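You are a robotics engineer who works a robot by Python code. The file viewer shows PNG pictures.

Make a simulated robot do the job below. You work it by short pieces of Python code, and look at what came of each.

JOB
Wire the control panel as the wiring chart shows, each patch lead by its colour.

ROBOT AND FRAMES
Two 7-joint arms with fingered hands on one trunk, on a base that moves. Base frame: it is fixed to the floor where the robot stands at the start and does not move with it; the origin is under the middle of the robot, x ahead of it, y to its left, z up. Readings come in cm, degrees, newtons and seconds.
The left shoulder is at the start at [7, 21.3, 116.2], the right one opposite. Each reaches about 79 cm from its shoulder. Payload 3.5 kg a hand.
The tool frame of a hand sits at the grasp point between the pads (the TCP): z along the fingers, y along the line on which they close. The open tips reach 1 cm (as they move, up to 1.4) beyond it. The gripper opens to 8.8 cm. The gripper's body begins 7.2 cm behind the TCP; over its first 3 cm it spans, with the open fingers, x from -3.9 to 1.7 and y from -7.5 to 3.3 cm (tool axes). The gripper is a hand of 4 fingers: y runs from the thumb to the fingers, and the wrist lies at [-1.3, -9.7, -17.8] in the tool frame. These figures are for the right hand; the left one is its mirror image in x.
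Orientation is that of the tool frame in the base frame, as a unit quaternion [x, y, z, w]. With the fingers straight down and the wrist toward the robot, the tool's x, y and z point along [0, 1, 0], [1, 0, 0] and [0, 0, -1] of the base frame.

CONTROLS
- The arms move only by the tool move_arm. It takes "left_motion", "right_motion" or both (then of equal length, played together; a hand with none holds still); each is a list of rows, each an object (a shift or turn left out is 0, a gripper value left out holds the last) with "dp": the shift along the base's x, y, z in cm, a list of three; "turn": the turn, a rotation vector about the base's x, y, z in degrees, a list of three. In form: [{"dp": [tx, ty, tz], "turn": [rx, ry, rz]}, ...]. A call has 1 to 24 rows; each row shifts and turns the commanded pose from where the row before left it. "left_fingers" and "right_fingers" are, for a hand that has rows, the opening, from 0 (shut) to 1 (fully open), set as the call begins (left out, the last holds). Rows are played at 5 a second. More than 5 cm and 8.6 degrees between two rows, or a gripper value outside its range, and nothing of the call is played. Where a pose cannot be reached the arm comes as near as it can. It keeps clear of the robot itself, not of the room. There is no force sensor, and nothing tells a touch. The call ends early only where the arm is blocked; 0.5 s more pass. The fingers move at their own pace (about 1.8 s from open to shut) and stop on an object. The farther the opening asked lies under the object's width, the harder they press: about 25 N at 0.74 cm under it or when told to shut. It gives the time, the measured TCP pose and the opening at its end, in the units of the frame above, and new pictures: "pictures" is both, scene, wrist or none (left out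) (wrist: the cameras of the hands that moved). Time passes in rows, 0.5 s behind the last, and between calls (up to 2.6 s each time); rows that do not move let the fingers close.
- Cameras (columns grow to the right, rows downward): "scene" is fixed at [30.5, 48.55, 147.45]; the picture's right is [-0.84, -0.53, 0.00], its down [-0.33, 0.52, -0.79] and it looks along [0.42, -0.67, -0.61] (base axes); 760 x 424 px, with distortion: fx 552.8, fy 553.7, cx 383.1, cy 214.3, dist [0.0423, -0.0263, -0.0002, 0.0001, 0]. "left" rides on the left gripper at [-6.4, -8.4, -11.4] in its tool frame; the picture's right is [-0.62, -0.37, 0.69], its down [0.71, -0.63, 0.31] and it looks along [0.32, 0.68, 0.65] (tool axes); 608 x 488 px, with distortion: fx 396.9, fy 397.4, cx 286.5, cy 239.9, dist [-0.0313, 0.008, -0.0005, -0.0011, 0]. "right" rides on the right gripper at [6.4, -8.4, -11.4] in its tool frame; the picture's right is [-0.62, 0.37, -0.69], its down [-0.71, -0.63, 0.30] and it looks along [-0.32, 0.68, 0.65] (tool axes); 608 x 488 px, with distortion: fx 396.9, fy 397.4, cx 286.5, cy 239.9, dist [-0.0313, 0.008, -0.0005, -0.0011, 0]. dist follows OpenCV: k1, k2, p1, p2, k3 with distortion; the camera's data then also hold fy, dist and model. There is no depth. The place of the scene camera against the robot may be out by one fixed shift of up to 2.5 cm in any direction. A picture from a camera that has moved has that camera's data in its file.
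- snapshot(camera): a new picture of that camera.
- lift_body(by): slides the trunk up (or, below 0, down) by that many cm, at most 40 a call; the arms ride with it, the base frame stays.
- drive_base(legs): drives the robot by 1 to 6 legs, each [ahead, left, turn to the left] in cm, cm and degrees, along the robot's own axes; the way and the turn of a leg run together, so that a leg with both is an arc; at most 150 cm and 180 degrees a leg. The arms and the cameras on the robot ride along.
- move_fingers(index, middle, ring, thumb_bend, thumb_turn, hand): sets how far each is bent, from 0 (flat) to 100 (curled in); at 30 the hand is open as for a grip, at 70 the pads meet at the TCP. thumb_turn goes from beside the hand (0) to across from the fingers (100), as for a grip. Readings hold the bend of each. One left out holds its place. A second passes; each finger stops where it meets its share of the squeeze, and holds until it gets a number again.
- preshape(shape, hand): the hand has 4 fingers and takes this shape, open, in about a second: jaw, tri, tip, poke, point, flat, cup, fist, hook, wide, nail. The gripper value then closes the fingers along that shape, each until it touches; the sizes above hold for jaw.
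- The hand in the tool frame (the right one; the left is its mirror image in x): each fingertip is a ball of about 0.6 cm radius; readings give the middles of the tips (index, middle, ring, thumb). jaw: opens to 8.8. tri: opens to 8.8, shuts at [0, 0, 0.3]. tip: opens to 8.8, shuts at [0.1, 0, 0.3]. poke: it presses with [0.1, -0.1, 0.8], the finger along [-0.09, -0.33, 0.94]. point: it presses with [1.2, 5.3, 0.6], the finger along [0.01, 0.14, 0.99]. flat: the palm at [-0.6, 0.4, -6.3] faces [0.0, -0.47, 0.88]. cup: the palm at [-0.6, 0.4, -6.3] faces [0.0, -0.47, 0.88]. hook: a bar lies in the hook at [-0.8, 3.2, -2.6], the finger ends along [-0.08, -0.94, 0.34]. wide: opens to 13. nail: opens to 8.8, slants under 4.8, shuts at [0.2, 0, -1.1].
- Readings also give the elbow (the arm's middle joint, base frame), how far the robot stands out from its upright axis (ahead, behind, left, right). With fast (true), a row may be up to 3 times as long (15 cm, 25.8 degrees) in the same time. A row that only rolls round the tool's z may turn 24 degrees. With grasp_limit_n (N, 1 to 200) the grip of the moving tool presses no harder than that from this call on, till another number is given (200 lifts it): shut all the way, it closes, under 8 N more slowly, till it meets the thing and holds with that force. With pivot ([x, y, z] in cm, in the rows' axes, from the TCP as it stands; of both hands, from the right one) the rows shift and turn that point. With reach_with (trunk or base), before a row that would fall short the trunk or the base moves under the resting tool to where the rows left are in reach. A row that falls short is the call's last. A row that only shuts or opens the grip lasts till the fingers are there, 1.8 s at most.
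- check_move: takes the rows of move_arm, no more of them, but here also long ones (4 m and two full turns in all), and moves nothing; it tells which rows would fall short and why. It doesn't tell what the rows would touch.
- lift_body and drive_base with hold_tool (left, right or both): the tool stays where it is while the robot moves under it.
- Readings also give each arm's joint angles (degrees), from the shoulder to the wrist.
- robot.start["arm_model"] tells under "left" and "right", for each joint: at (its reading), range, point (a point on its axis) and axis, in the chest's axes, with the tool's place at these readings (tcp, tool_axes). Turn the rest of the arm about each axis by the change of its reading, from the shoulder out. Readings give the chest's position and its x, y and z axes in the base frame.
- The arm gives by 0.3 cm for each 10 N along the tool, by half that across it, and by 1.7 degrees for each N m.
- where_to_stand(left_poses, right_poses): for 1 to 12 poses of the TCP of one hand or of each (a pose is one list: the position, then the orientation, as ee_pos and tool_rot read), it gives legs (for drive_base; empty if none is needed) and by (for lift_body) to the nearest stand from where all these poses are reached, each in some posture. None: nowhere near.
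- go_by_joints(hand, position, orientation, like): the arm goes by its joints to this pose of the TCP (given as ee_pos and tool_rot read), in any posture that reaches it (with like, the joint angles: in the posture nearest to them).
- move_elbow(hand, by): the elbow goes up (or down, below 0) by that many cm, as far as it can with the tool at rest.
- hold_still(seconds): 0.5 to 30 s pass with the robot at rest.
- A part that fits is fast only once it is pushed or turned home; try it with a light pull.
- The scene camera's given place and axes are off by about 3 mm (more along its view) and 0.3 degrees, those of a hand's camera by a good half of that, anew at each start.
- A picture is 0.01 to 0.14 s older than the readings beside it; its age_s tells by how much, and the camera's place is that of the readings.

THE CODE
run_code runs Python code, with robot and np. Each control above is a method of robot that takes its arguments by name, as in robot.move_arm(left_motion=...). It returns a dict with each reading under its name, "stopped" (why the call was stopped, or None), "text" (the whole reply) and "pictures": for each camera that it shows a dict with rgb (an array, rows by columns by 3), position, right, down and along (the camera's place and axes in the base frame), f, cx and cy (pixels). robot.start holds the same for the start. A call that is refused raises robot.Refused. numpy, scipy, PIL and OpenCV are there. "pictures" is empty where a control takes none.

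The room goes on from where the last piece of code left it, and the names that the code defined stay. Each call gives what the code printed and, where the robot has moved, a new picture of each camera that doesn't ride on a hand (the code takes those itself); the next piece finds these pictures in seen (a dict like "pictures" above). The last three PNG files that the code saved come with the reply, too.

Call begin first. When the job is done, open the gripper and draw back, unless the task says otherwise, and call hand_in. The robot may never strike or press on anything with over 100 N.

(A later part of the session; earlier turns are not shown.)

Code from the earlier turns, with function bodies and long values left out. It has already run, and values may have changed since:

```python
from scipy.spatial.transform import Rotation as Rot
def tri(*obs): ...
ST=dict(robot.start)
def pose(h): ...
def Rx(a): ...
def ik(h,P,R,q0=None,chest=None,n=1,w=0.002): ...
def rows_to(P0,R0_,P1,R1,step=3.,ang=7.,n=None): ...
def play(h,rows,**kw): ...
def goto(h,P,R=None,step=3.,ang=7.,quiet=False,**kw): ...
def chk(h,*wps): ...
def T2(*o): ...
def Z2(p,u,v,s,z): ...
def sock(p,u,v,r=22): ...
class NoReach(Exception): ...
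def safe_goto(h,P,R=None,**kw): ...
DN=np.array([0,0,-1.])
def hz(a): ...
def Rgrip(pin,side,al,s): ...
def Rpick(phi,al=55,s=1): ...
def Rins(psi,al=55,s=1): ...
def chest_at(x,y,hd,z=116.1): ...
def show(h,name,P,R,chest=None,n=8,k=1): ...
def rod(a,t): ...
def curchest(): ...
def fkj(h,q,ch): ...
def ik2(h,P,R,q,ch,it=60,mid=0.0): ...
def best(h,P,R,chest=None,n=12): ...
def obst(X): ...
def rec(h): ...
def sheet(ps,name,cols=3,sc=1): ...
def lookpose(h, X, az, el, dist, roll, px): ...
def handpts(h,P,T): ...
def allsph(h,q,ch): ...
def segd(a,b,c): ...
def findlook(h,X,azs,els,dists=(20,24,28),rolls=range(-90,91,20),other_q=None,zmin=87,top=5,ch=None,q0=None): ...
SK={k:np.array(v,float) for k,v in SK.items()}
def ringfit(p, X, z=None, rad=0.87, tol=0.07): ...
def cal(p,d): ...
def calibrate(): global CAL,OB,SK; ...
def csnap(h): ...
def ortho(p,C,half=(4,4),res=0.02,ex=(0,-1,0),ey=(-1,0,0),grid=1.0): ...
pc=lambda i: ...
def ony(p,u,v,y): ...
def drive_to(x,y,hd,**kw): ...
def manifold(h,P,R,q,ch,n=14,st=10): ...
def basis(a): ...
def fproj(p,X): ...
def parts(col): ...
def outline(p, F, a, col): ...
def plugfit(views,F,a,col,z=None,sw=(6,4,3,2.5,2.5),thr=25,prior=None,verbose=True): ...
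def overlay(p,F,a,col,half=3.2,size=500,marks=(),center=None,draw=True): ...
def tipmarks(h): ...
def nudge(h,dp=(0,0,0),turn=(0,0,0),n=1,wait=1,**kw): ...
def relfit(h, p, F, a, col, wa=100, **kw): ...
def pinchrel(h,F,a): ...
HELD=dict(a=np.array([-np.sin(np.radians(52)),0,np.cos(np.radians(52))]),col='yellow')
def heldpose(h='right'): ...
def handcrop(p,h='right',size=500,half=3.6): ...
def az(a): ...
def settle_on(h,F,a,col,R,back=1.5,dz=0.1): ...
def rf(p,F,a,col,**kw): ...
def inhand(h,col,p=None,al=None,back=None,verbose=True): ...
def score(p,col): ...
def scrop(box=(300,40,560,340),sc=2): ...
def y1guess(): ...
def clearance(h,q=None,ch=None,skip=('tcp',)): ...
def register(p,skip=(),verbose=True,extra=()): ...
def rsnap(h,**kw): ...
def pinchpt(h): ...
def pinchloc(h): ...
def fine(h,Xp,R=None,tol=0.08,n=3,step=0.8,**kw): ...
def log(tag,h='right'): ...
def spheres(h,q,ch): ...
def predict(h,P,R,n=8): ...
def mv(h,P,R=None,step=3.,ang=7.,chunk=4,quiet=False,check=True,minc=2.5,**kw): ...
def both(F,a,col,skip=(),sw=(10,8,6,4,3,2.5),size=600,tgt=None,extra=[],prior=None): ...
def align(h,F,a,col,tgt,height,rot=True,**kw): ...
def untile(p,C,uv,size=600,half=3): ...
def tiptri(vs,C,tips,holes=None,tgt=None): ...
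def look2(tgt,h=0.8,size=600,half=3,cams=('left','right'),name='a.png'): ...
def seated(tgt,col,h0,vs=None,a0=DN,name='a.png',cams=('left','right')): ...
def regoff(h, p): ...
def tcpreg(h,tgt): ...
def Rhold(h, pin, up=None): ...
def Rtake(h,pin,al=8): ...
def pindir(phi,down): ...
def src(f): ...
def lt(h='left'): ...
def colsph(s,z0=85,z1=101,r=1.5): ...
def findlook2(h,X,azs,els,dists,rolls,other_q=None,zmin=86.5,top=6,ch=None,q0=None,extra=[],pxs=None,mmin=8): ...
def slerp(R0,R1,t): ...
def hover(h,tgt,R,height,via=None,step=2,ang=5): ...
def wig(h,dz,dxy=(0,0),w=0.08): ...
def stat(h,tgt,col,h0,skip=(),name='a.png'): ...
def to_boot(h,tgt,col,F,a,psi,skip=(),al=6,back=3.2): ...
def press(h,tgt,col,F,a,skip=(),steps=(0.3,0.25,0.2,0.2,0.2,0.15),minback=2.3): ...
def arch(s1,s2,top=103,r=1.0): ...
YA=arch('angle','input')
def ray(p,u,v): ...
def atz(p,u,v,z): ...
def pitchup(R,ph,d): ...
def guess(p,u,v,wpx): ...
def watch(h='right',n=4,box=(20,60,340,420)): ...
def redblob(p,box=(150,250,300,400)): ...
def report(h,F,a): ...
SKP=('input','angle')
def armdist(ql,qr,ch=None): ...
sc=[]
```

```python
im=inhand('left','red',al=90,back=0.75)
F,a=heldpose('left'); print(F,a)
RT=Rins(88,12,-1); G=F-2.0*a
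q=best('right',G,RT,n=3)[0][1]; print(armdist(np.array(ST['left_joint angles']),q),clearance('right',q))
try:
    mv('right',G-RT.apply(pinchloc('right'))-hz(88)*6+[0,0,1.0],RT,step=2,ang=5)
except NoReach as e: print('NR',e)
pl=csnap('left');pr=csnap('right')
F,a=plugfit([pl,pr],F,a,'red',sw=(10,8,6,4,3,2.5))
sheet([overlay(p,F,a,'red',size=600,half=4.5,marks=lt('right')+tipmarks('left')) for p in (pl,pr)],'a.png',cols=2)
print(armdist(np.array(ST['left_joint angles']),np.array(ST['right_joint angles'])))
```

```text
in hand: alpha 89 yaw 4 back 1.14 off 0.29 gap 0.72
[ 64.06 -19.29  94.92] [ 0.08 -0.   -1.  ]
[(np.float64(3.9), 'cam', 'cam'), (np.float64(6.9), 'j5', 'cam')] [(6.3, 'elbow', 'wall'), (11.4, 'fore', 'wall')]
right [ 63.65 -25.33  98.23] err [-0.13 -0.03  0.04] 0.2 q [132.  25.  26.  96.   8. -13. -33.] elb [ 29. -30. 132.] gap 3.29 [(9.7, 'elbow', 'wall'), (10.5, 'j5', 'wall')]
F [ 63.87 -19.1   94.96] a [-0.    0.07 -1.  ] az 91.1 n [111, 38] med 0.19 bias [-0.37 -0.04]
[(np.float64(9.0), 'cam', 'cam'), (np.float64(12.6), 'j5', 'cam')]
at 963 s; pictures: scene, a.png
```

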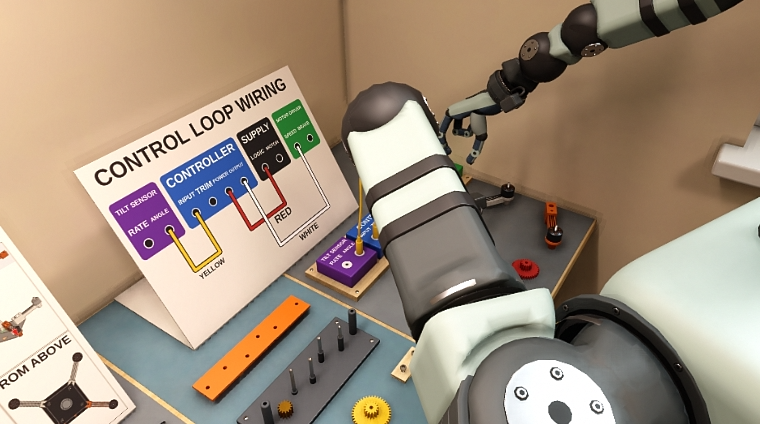

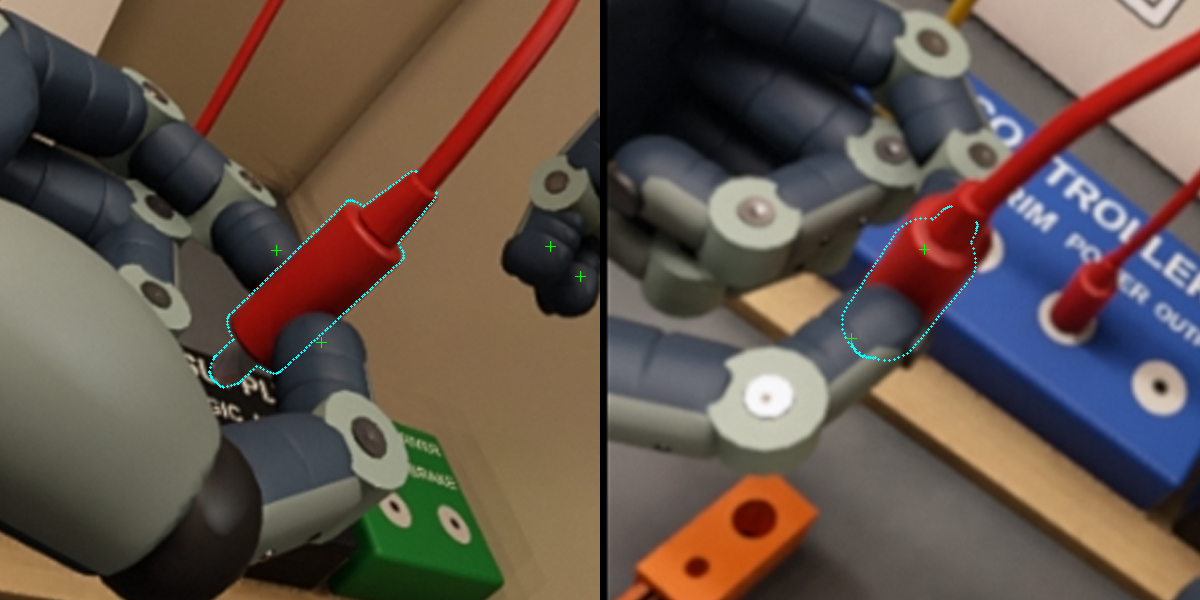

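```python
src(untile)
Cc=F-a*1.0
Bt,e=tri(*[(p,*untile(p,Cc,uv,size=600,half=4.5)) for p,uv in zip((pl,pr),[(425,186),(374,194)])]); print('boot top',Bt,e)
Sh,e=tri(*[(p,*untile(p,Cc,uv,size=600,half=4.5)) for p,uv in zip((pl,pr),[(376,230),(343,240)])]); print('shoulder',Sh,e)
X=pinchpt('left'); print('left pinch',X,tipmarks('left'))
a0=(Sh-Bt);a0/=np.linalg.norm(a0); print(a0)
F,a=plugfit([pl,pr],Bt+3.6*np.array([-0.03,0.03,-1]),[-0.03,0.03,-1],'red',sw=(5,4,3,2.5),thr=15)
report('left',F,a)
sheet([overlay(p,F,a,'red',size=600,half=3,marks=lt('right')+tipmarks('left')) for p in (pl,pr)],'a.png',cols=2)
```

```text
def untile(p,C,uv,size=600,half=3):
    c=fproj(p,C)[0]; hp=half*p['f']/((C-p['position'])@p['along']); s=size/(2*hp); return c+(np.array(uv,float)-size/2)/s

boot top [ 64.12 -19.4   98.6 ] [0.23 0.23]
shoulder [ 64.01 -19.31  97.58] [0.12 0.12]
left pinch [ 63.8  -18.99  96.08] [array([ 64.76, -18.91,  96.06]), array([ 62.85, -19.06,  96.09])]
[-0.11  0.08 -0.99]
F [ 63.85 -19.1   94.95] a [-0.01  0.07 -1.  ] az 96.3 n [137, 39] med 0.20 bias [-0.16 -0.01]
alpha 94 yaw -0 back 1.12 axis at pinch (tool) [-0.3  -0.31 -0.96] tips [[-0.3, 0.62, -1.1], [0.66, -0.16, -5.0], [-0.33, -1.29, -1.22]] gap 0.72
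at 963 s; pictures: a.png
```

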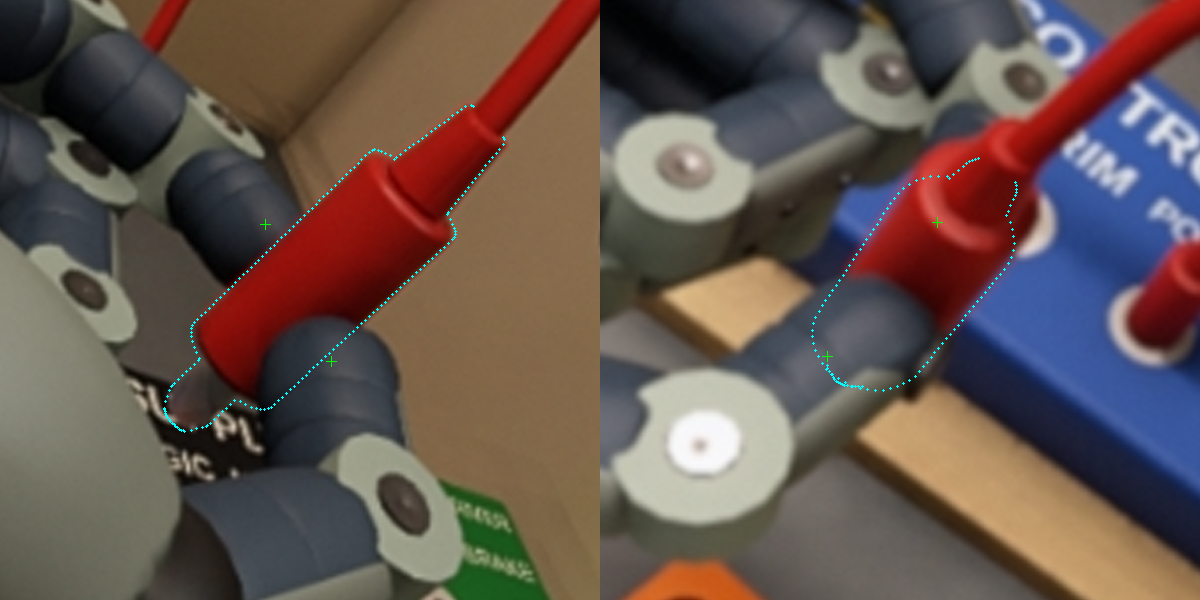

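```python
RT=Rins(84,10,-1)
FL,aL=F.copy(),a.copy()
def viewfit(p,F,a,col,wa=30,sw=(12,10,8,6,4,3,2.5)):
    d=F-p['position'];d/=np.linalg.norm(d)
    return plugfit([p],F,a,col,sw=sw,prior=lambda Fn,an:np.r_[wa*(an-a),20*((Fn-F)@d)],verbose=False,thr=15)
G=F-2.25*a
fine('right',G-hz(84)*2.4+[0,0,0.5],RT,n=2,step=1.0)
pl=csnap('left');pr=csnap('right')
F1,a1=viewfit(pl,FL,aL,'red'); F2,a2=viewfit(pr,FL+[0.2,-0.2,0],aL,'red')
print(F1,a1,F2,a2)
sheet([overlay(p,FF,aa,'red',size=700,half=4,marks=lt('right')+tipmarks('left'),center=FL-2*aL+[0,-1,0]) for p,FF,aa in ((pl,F1,a1),(pr,F2,a2))],'a.png',cols=2)
```

```text
pinch [ 63.73 -21.47  97.59] err [ 0.11  0.19 -0.1 ] 0.1 gap 3.29 (11.9, 'elbow', 'wall')
  pinch [ 63.75 -21.64  97.67] err [ 0.13  0.02 -0.02] 0.2 gap 3.29 (11.8, 'elbow', 'wall')
[ 64.11 -19.35  94.81] [ 0.    0.1  -0.99] [ 64.14 -19.18  94.97] [ 0.02  0.09 -1.  ]
at 965 s; pictures: scene, a.png
```

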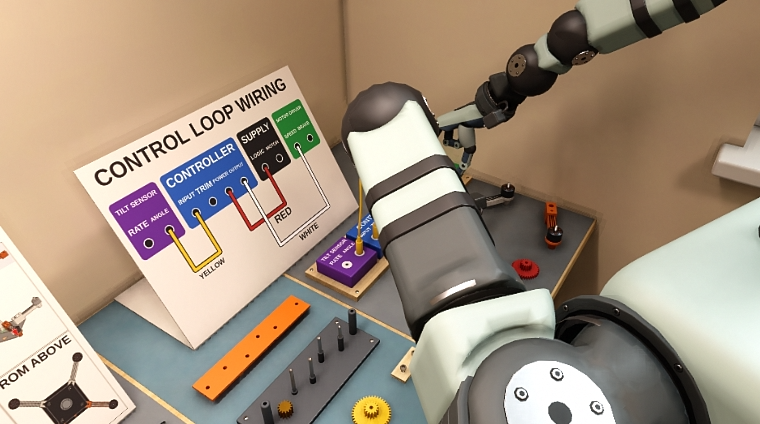

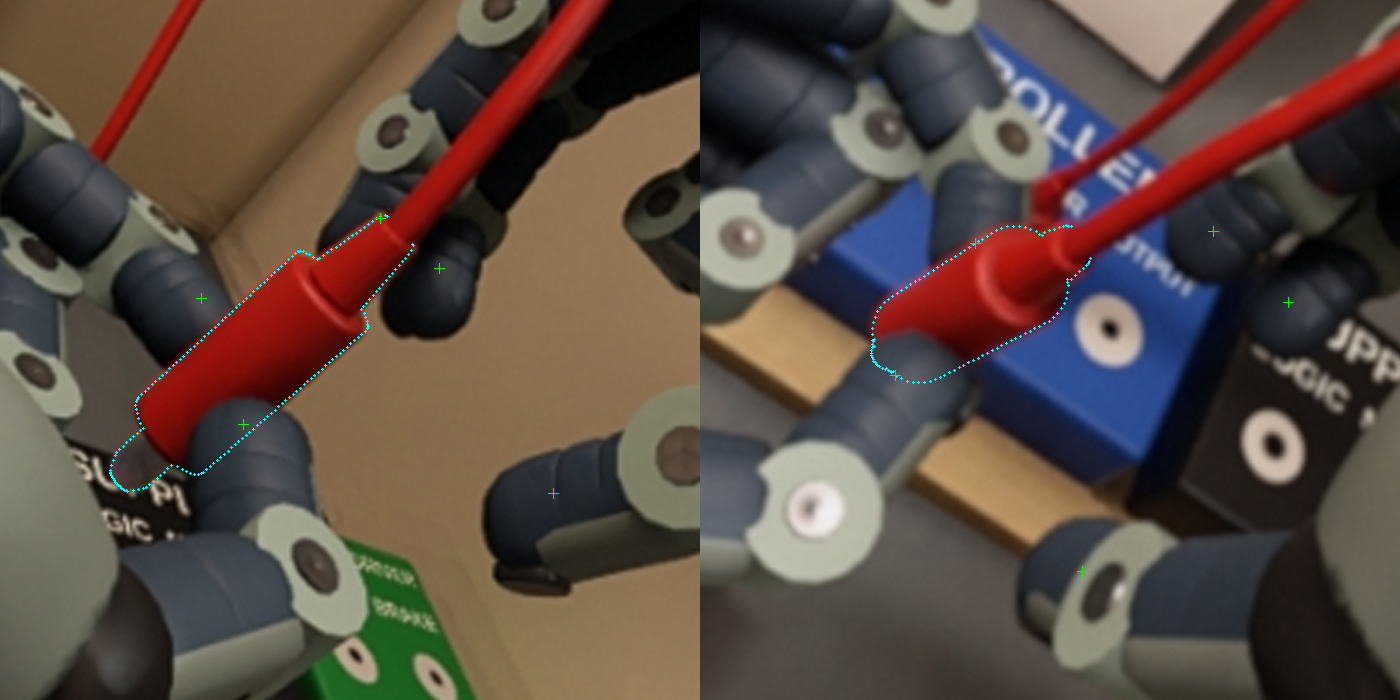

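```python
G2=F2-2.3*a2
d=G2-pinchpt('right'); print(d)
nudge('right',[d[0],d[1],0],n=4,wait=2)
pl=csnap('left');pr=csnap('right')
F1,a1=viewfit(pl,F1,a1,'red'); F2,a2=viewfit(pr,F2,a2,'red')
P,R=pose('right'); print(F1,a1,F2,a2,'plug@2.3 rel pinch',R.inv().apply(F2-2.3*a2-pinchpt('right')),ST['left_finger_gap'])
sheet([overlay(p,FF,aa,'red',size=700,half=4,marks=lt('right')+tipmarks('left'),center=FF-2*aa) for p,FF,aa in ((pl,F1,a1),(pr,F2,a2))],'a.png',cols=2)
```

```text
[ 0.34  2.25 -0.41]
[ 64.17 -19.41  94.78] [-0.    0.06 -1.  ] [ 64.27 -19.19  95.04] [ 0.02  0.04 -1.  ] plug@2.3 rel pinch [0.03 0.16 0.45] 0.61
at 967 s; pictures: scene, a.png
```

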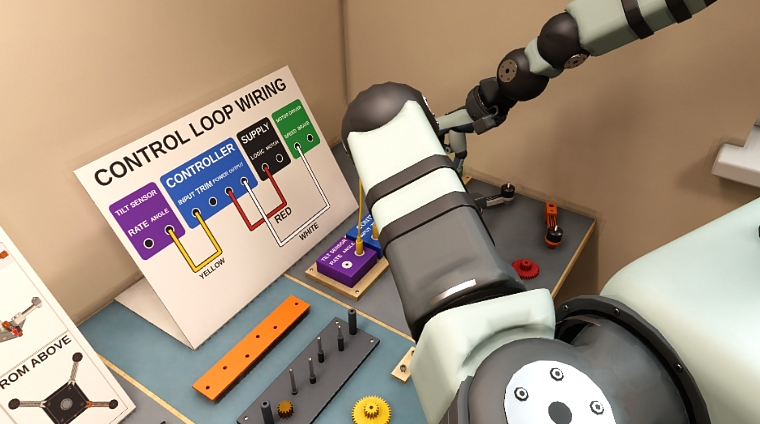

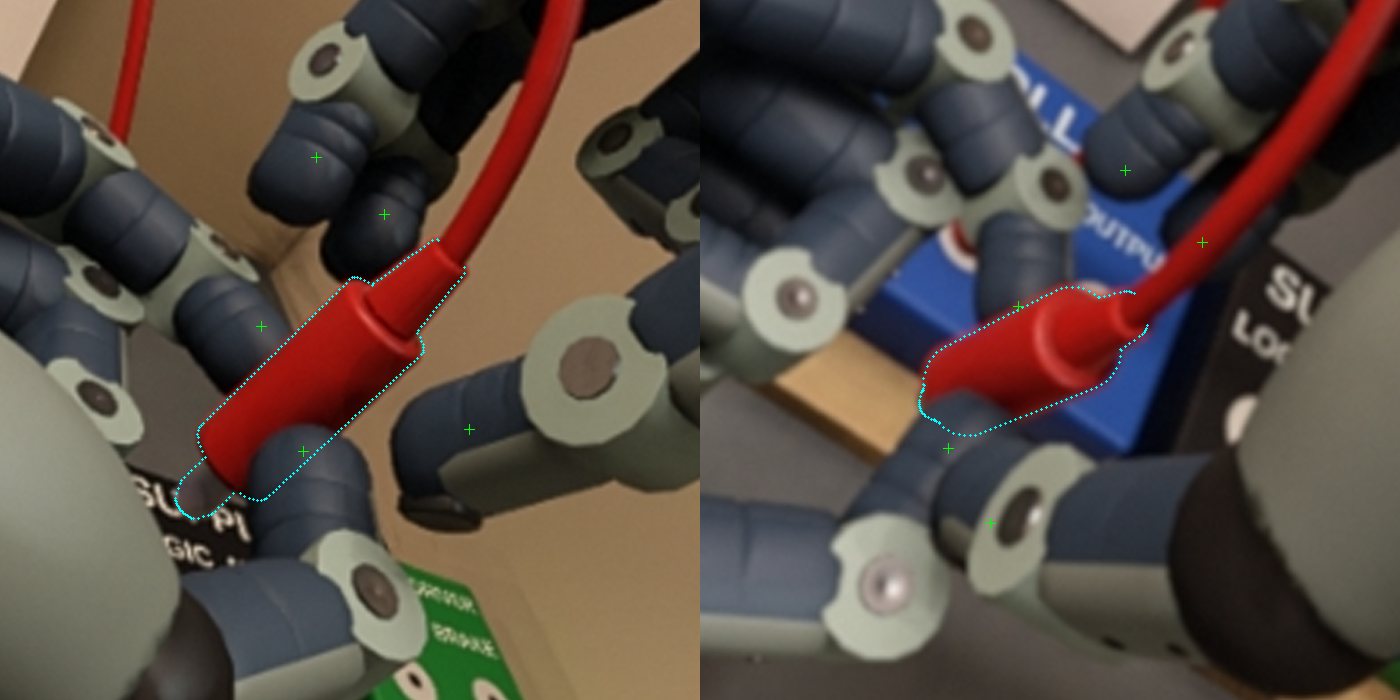

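```python
nudge('right',[0.08,0.03,-0.47],n=1,wait=1)
play('right',[{}]*7,fingers=0.0,grasp_limit_n=5)
print(ST['right_finger_gap'],ST['right_fingertips'],ST['left_finger_gap'])
pl=csnap('left');pr=csnap('right')
F1,a1=viewfit(pl,F1,a1,'red',wa=10); F2,a2=viewfit(pr,F2,a2,'red',wa=10)
sheet([overlay(p,FF,aa,'red',size=700,half=4,marks=lt('right')+tipmarks('left'),center=FF-2*aa) for p,FF,aa in ((pl,F1,a1),(pr,F2,a2))],'a.png',cols=2)
```

```text
0.08 [[0.75, 0.61, 0.37], [-0.81, -0.16, 0.22], [-1.98, -0.56, -5.16], [0.03, -1.19, 0.28]] 0.63
at 971 s; pictures: scene, a.png
```

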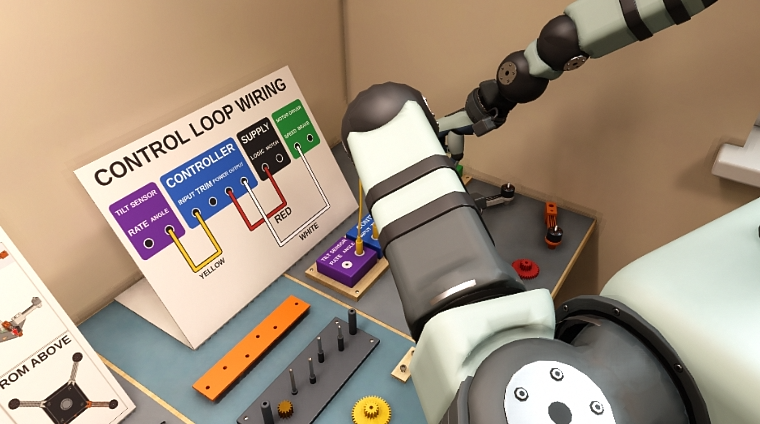

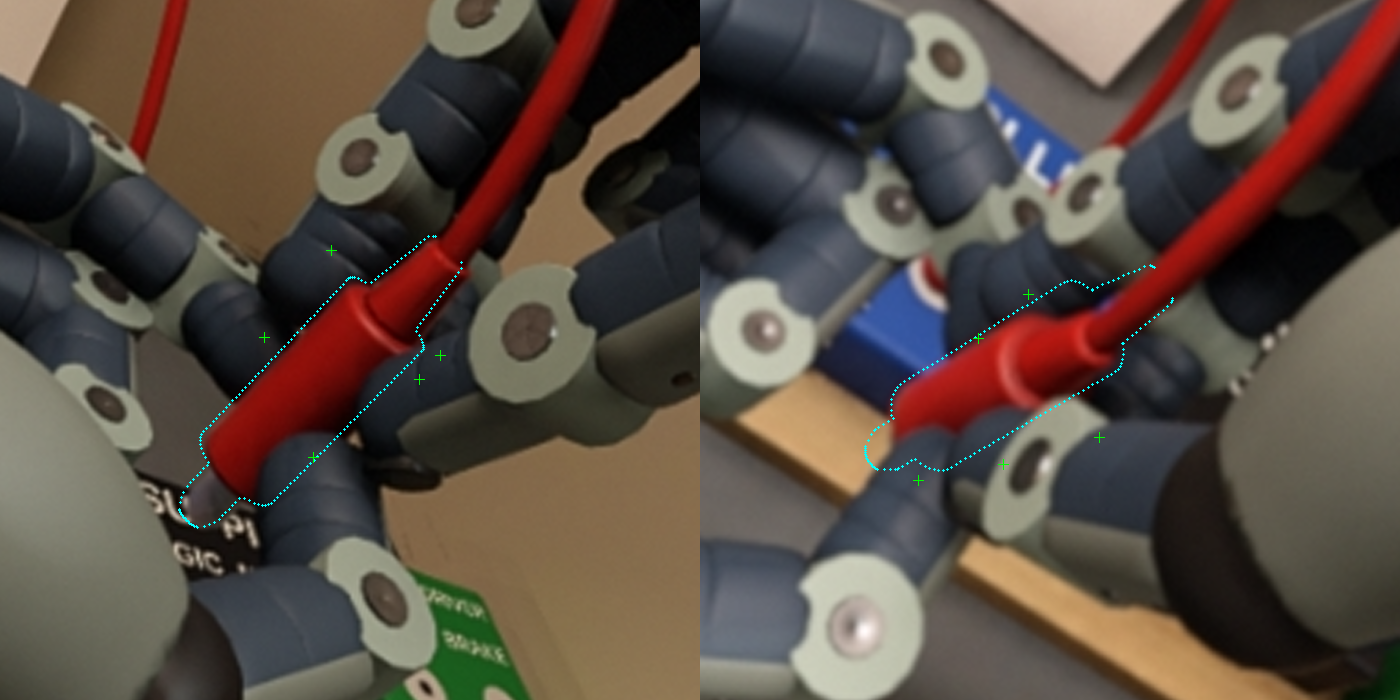

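```python
play('right',[{}]*4,fingers=0.25)
nudge('right',hz(84)*0.33+[-0.08,0,-0.05],wait=1)
p0=csnap('right'); l0=csnap('left')
play('right',[{}]*6,fingers=0.0,grasp_limit_n=5)
print(ST['right_finger_gap'],ST['right_fingertips'],ST['left_finger_gap'])
pl=csnap('left');pr=csnap('right')
Cc=F1-2*a1
sheet([overlay(p,F1,a1,'red',size=600,half=3.5,center=Cc,draw=False) for p in (l0,p0,pl,pr)],'a.png',cols=2)
```

```text
0.0 [[0.72, 0.14, 0.26], [-0.53, 0.46, 0.53], [-2.07, -0.48, -5.08], [0.02, -1.47, 0.33]] 0.57
at 976 s; pictures: scene, a.png
```

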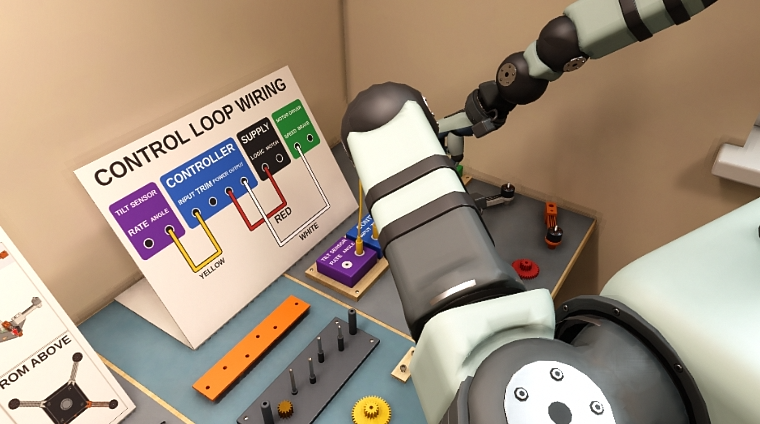

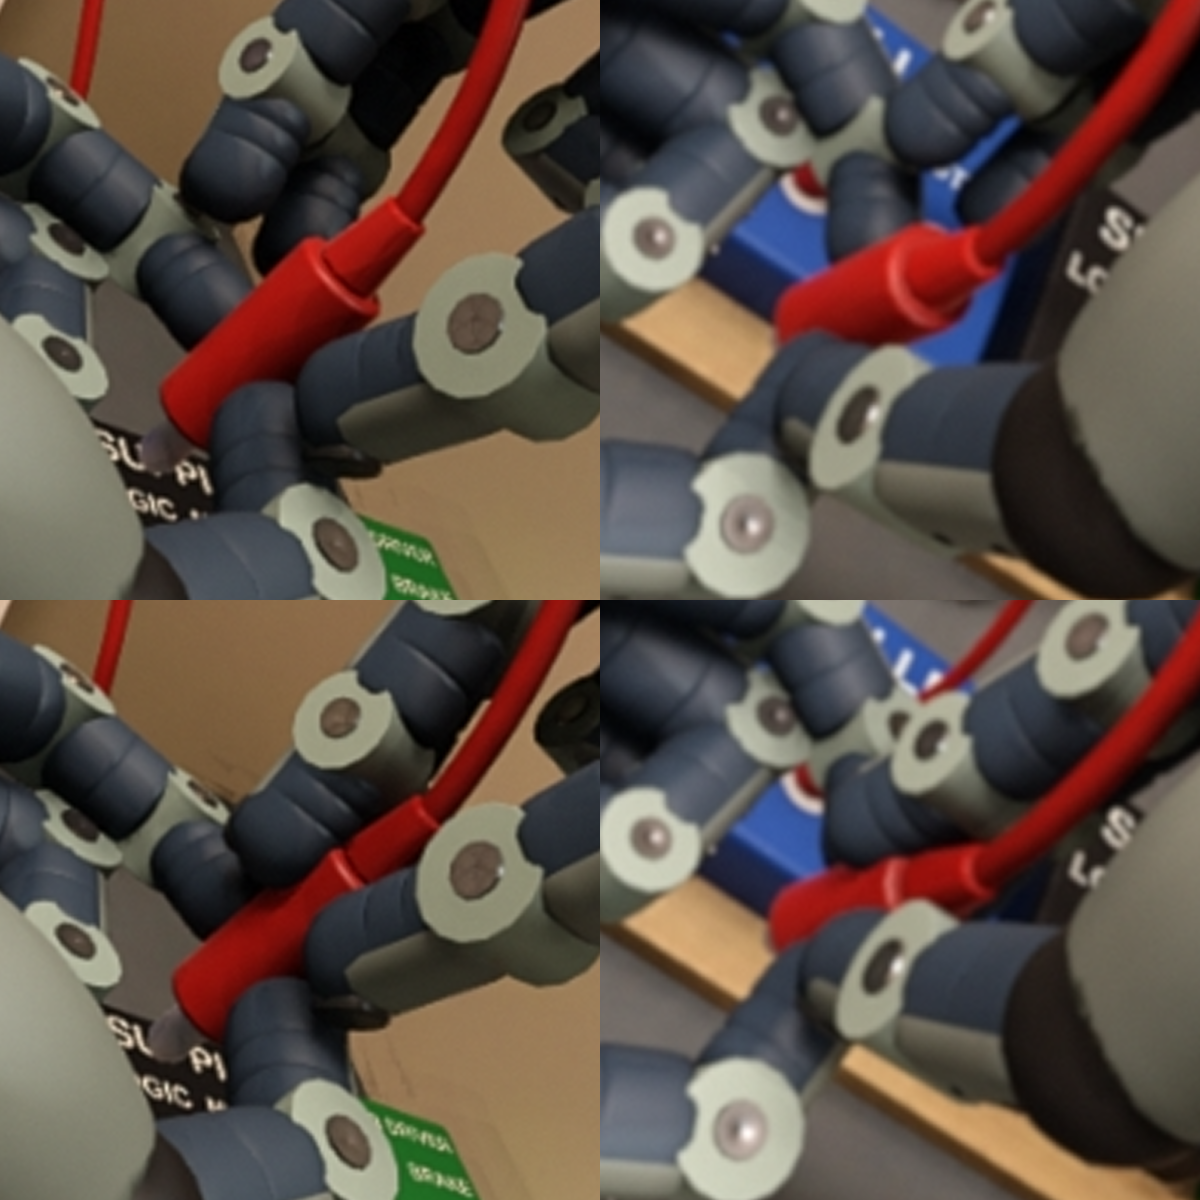

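```python
play('left',[{}]*5,fingers=0.3)
print(ST['right_finger_gap'],ST['right_fingertips'])
l0=csnap('left');p0=csnap('right')
nudge('left',-hz(-82)*1.5+[0,0,-0.4],n=3,wait=0)
nudge('left',-hz(-82)*2.5+[0,0,0.2],n=3,wait=1)
pl=csnap('left');pr=csnap('right')
F,a=plugfit([pl,pr],F1,a1,'red',sw=(14,12,10,8,6,4,3,2.5)); report('right',F,a)
sheet([overlay(p,F,a,'red',size=600,half=3.5,draw=k>1) for k,p in enumerate((l0,p0,pl,pr))],'a.png',cols=2)
```

```text
0.0 [[0.81, -0.07, 0.27], [-0.53, 0.46, 0.53], [-2.1, -0.37, -5.21], [0.01, -1.32, 0.37]]
F [ 64.07 -19.21  94.83] a [ 0.11 -0.04 -0.99] az -19.7 n [53, 13] med 0.25 bias [-0.37  0.16]
alpha 12 yaw 6 back 2.46 axis at pinch (tool) [-0.09 -0.46  0.36] tips [[0.73, -0.01, 0.31], [-0.53, 0.46, 0.53], [0.01, -1.32, 0.37]] gap 0.0
at 980 s; pictures: scene, a.png
```

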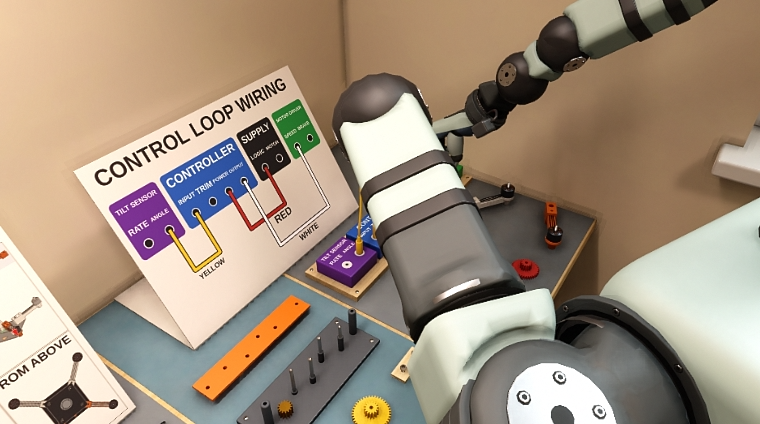

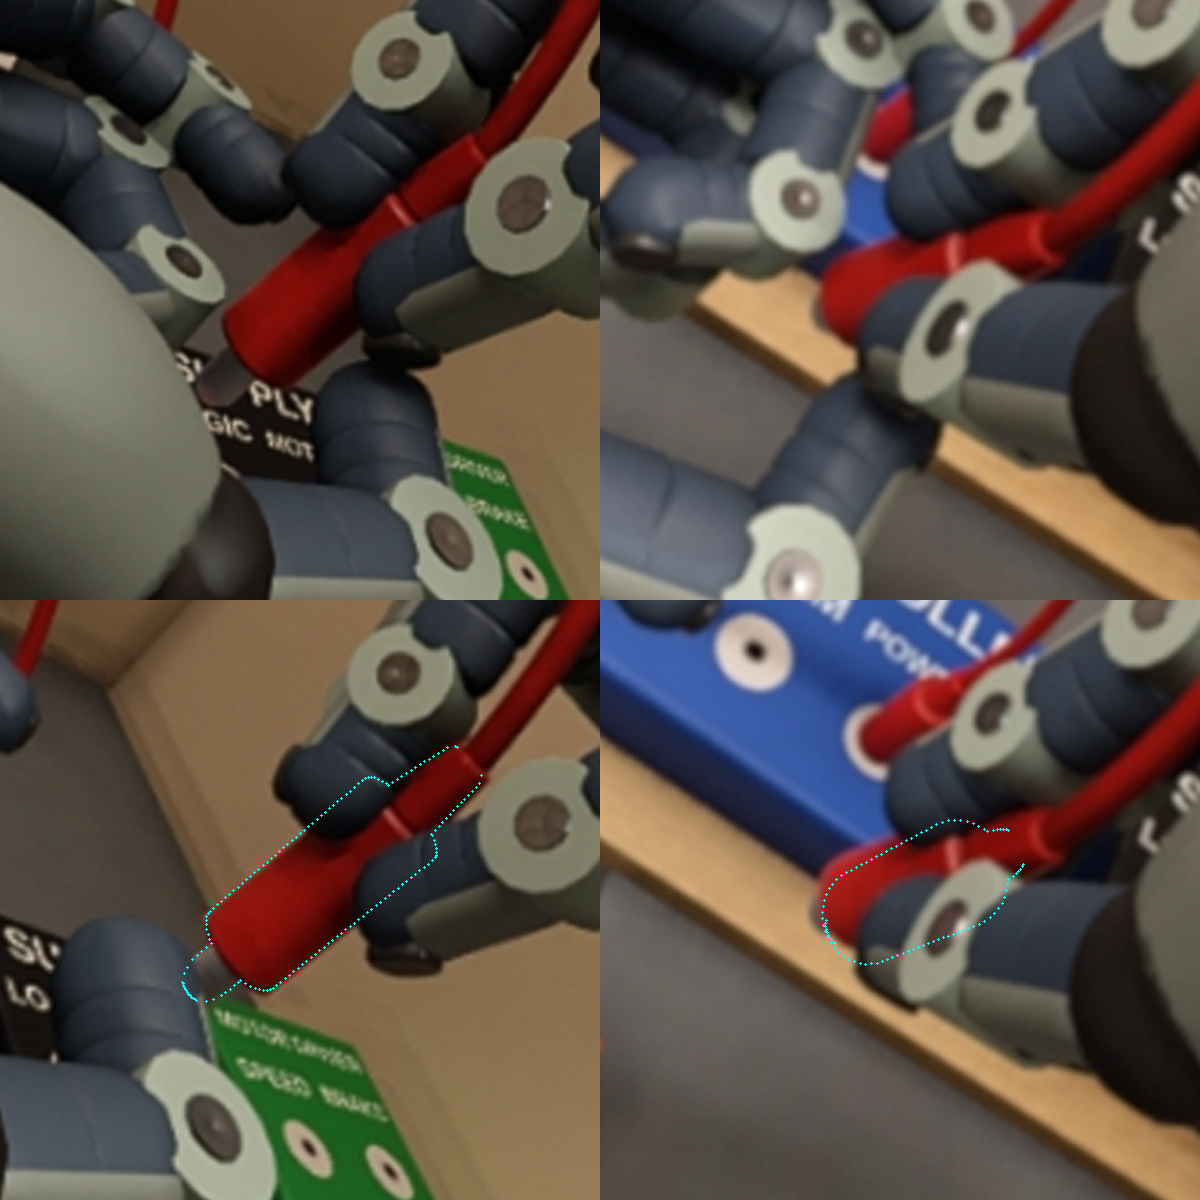

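```python
P,R=pose('right'); HELD.update(F=R.inv().apply(F-P),a=R.inv().apply(a),col='red')
def Rup(psi,h='right'):
    # hand orientation that makes the held plug vertical, with heading near psi
    s=-1 if h=='right' else 1; at=HELD['a']; R0=Rins(psi,np.degrees(np.arctan2(s*at[0],at[2])),s); a_=R0.apply(at); ax=np.cross(a_,DN)
    return Rot.from_rotvec(ax/max(1e-9,np.linalg.norm(ax))*np.arcsin(np.linalg.norm(ax)))*R0
RI=Rup(75)
qr=best('right',SK['logic']+[0,0,2.5],RI)[0][1]; print(qr,clearance('right',qr))
EX=YA+colsph('power',85,101,1.0)
res=findlook2('left',SK['logic']+[0,0,1.5],azs=(-35,-20,-5),els=(16,22,28),dists=(20,23,27),rolls=range(-30,131,20),other_q=qr,top=8,zmin=86,extra=EX)
try:
    hover('right','logic',RI,8,step=1.2); print(ST['right_fingertips'])
except NoReach as e: print('NR',e)
sheet([csnap('left'),csnap('right')],'w.png',cols=2)
```

```text
[ 93.55  14.12  58.13  44.52  35.51 -17.84 -50.93] [(6.6, 'palm', 'panel'), (9.1, 'wrist', 'wall')]
38 {'az': -35, 'el': 22, 'dist': 27, 'roll': -10, 'px': (480, 280), 'm': 26, 'cl': 6.6} [ 66. -18.  88.] [82.  3. 59. 92. 30. 89. 23.]
38 {'az': -35, 'el': 22, 'dist': 27, 'roll': 10, 'px': (480, 280), 'm': 24, 'cl': 8.0} [ 67. -18.  90.] [90.  1. 55. 95. 36. 84. 15.]
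40 {'az': -35, 'el': 16, 'dist': 27, 'roll': 10, 'px': (480, 280), 'm': 20, 'cl': 6.3} [ 66. -18.  89.] [89. -3. 47. 92. 32. 90. 19.]
40 {'az': -20, 'el': 22, 'dist': 23, 'roll': 10, 'px': (480, 280), 'm': 17, 'cl': 7.3} [ 67. -21.  88.] [75. -6. 71. 74. 35. 92.  0.]
41 {'az': -20, 'el': 28, 'dist': 23, 'roll': 10, 'px': (480, 280), 'm': 19, 'cl': 8.1} [ 68. -21.  89.] [74. -4. 80. 75. 42. 89. -2.]
41 {'az': -20, 'el': 16, 'dist': 23, 'roll': 30, 'px': (480, 280), 'm': 15, 'cl': 7.8} [ 68. -21.  90.] [81. -8. 62. 75. 38. 91. -9.]
41 {'az': -35, 'el': 28, 'dist': 27, 'roll': -10, 'px': (480, 280), 'm': 30, 'cl': 7.7} [ 66. -18.  89.] [80.  7. 71. 94. 37. 85. 18.]
42 {'az': -20, 'el': 28, 'dist': 23, 'roll': -10, 'px': (480, 280), 'm': 18, 'cl': 7.0} [ 67. -21.  87.] [68. -5. 81. 72. 32. 93.  8.]
right [ 73.36 -29.69  95.4 ] err [-0.08  0.09 -0.22] 0.2 q [113.   9.  27.  56.  13. -30. -21.] elb [ 38. -25. 125.] gap 0.0 [(9.1, 'wrist', 'wall'), (9.8, 'cuff', 'wall')]
[[0.72, 0.01, 0.38], [-0.53, 0.46, 0.53], [-2.1, -0.37, -5.21], [0.01, -1.32, 0.37]]
at 984 s; pictures: scene, w.png
```

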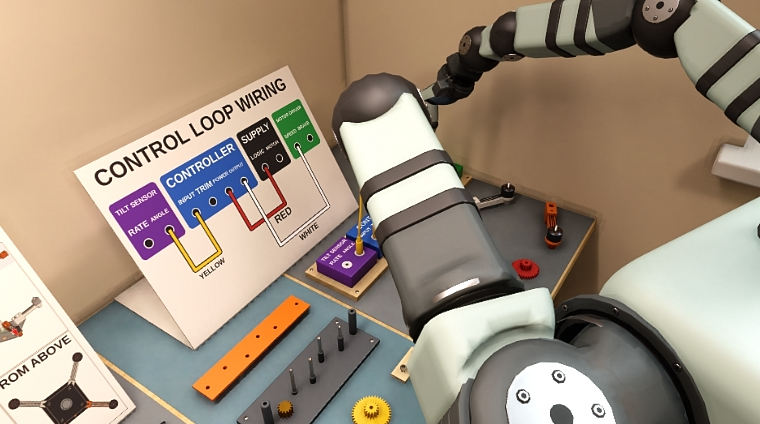

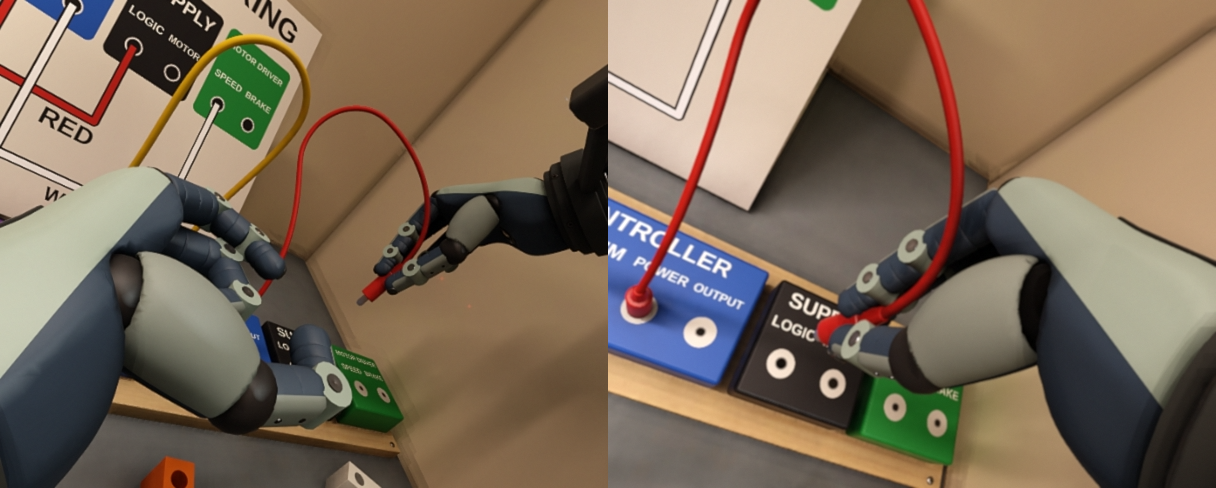

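```python
PL_,RL_=lookpose('left',SK['logic']+[0,0,1.5],-27,22,25,12,(480,280)); print(PL_)
try:
    mv('left',PL_+[-2,1,4],slerp(pose('left')[1],RL_,0.7),step=2,ang=6)
    mv('left',PL_,RL_,step=1.5,ang=6)
    hover('right','logic',RI,2.0,step=1.0)
except NoReach as e: print('NR',e)
SKP=('input','angle','power')
F,a=heldpose('right')
F,a,vs=both(F,a,'red',skip=('logic',)+SKP,tgt='logic',sw=(14,10,8,6,4,3,2.5))
report('right',F,a)
```

```text
[ 66.86 -19.68  89.37]
left [ 64.99 -18.55  93.46] err [0.13 0.13 0.09] 0.4 q [87.  5. 66. 99. 42. 89. 26.] elb [ 60.  15. 113.] gap 2.68 [(11.2, 'palm', 'panel'), (12.1, 'cuff', 'table')]
left [ 66.76 -19.83  89.43] err [-0.1  -0.15  0.06] 0.5 q [80. -4. 68. 83. 53. 89. 18.] elb [ 57.  12. 110.] gap 2.68 [(8.4, 'palm', 'panel'), (9.0, 'cuff', 'table')]
right [ 73.38 -29.68  89.69] err [-0.06  0.1   0.07] 0.1 q [106.   8.  27.  54.  10. -26. -22.] elb [ 39. -25. 122.] gap 0.0 [(9.4, 'wrist', 'wall'), (10.0, 'j5', 'wall')]
reg 2 [-0.11 -0.01 -0.05  0.01  0.02  0.22] rms 0.06
reg 3 [ 0.02  0.05 -0.06 -0.02  0.02 -0.04] rms 0.22
F [ 73.01 -29.07  87.27] a [-0.08  0.22 -0.97] az 110.7 n [53, 50] med 0.24 bias [0.29 0.26]
tip [ 72.93 -28.86  86.35] rel [-0.02  0.81  2.45] tilt 13.6
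alpha 1 yaw -2 back 2.16 axis at pinch (tool) [ 0.01 -0.19  0.35] tips [[0.72, 0.01, 0.38], [-0.62, 0.38, 0.42], [0.06, -1.28, 0.29]] gap 0.0
at 992 s; pictures: scene, a.png
```

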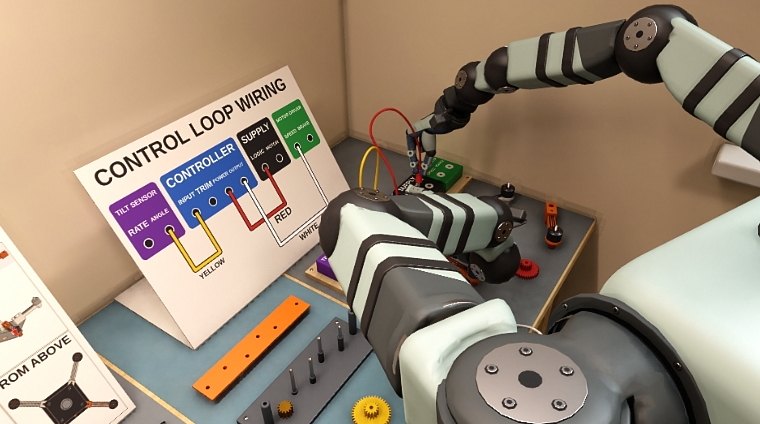

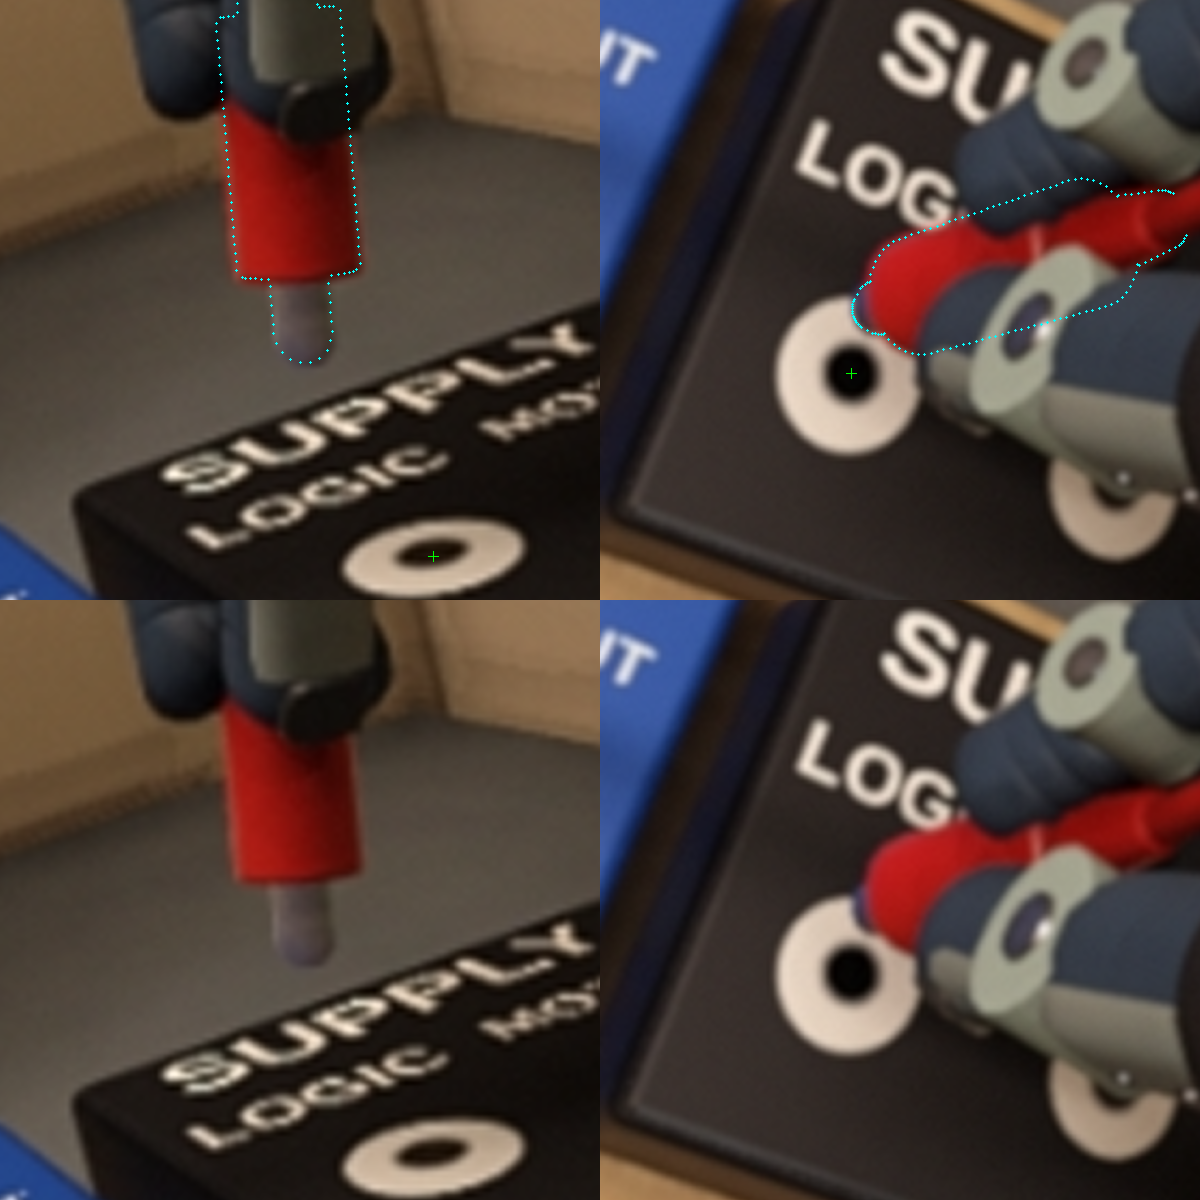

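```python
F,a=align('right',F,a,'red','logic',1.2)
F,a,vs=both(F,a,'red',skip=('logic',)+SKP,tgt='logic',sw=(10,8,6,4,3,2.5))
report('right',F,a); print(clearance('right'))
```

```text
reg 2 [-0.12 -0.01 -0.05  0.01  0.02  0.2 ] rms 0.06
reg 2 [-0.09 -0.04 -0.07  0.05 -0.02 -0.06] rms 0.02
F [ 72.98 -29.78  86.18] a [ 0.   -0.02 -1.  ] az -84.0 n [40, 52] med 0.16 bias [0.29 0.66]
tip [ 72.98 -29.79  85.23] rel [ 0.03 -0.13  1.32] tilt 1.0
alpha 1 yaw -1 back 2.21 axis at pinch (tool) [ 0.02 -0.1   0.35] tips [[0.72, 0.01, 0.38], [-0.62, 0.38, 0.42], [0.06, -1.28, 0.29]] gap 0.0
[(9.5, 'palm', 'panel'), (12.4, 'palm', 'wall')]
at 993 s; pictures: scene, a.png
```

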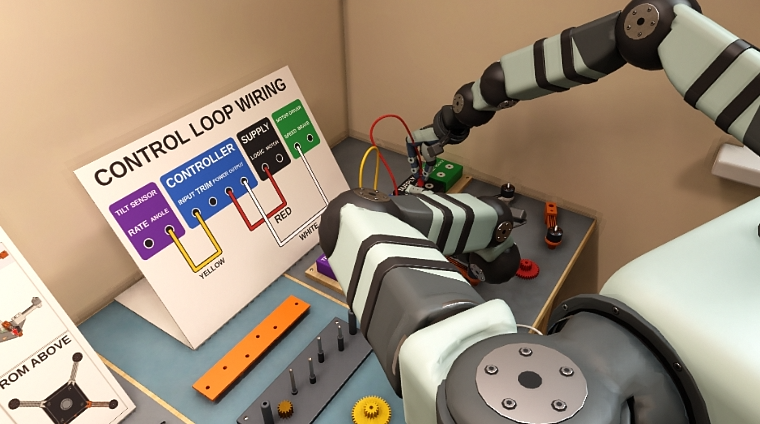

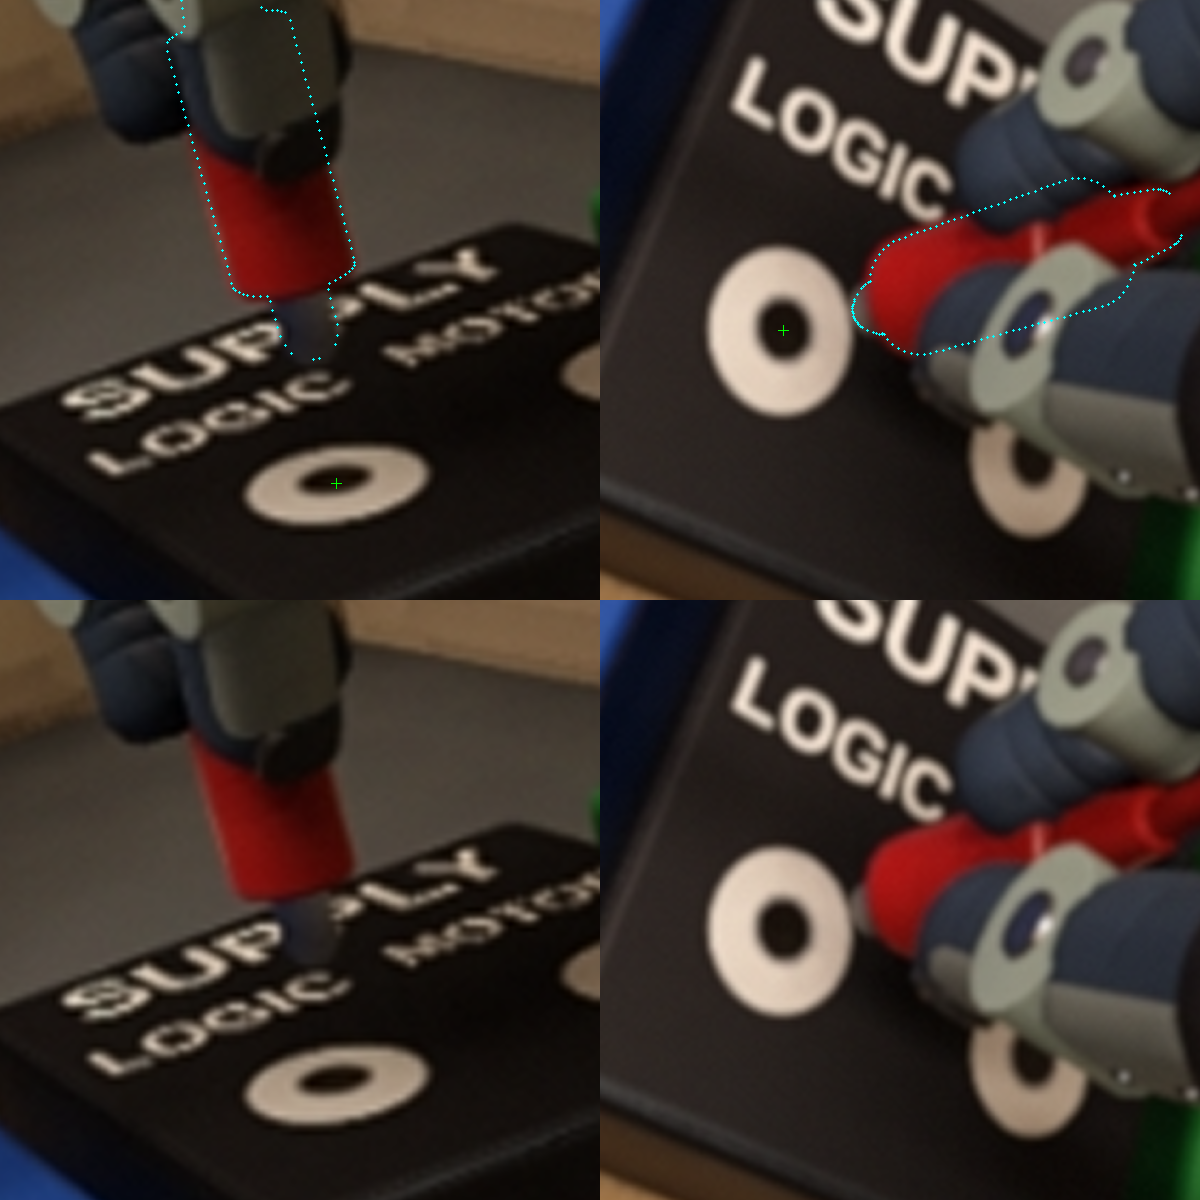

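```python
F,a=align('right',F,a,'red','logic',0.2,rot=False)
a0=a.copy()
F,a,vs=both(F,a,'red',skip=('logic',)+SKP,tgt='logic',prior=lambda Fn,an:10*(an-a0))
vs,C,ims=look2('logic',name='a.png')
```

```text
reg 2 [-0.11 -0.   -0.03  0.01  0.01  0.2 ] rms 0.06
reg 2 [-0.04  0.02 -0.07  0.03 -0.   -0.07] rms 0.02
F [ 72.8  -29.83  85.03] a [ 0.01 -0.03 -1.  ] az -73.1 n [40, 48] med 0.14 bias [0.39 0.61]
tip [ 72.81 -29.85  84.08] rel [-0.14 -0.19  0.18] tilt 1.6
at 994 s; pictures: scene, a.png
```

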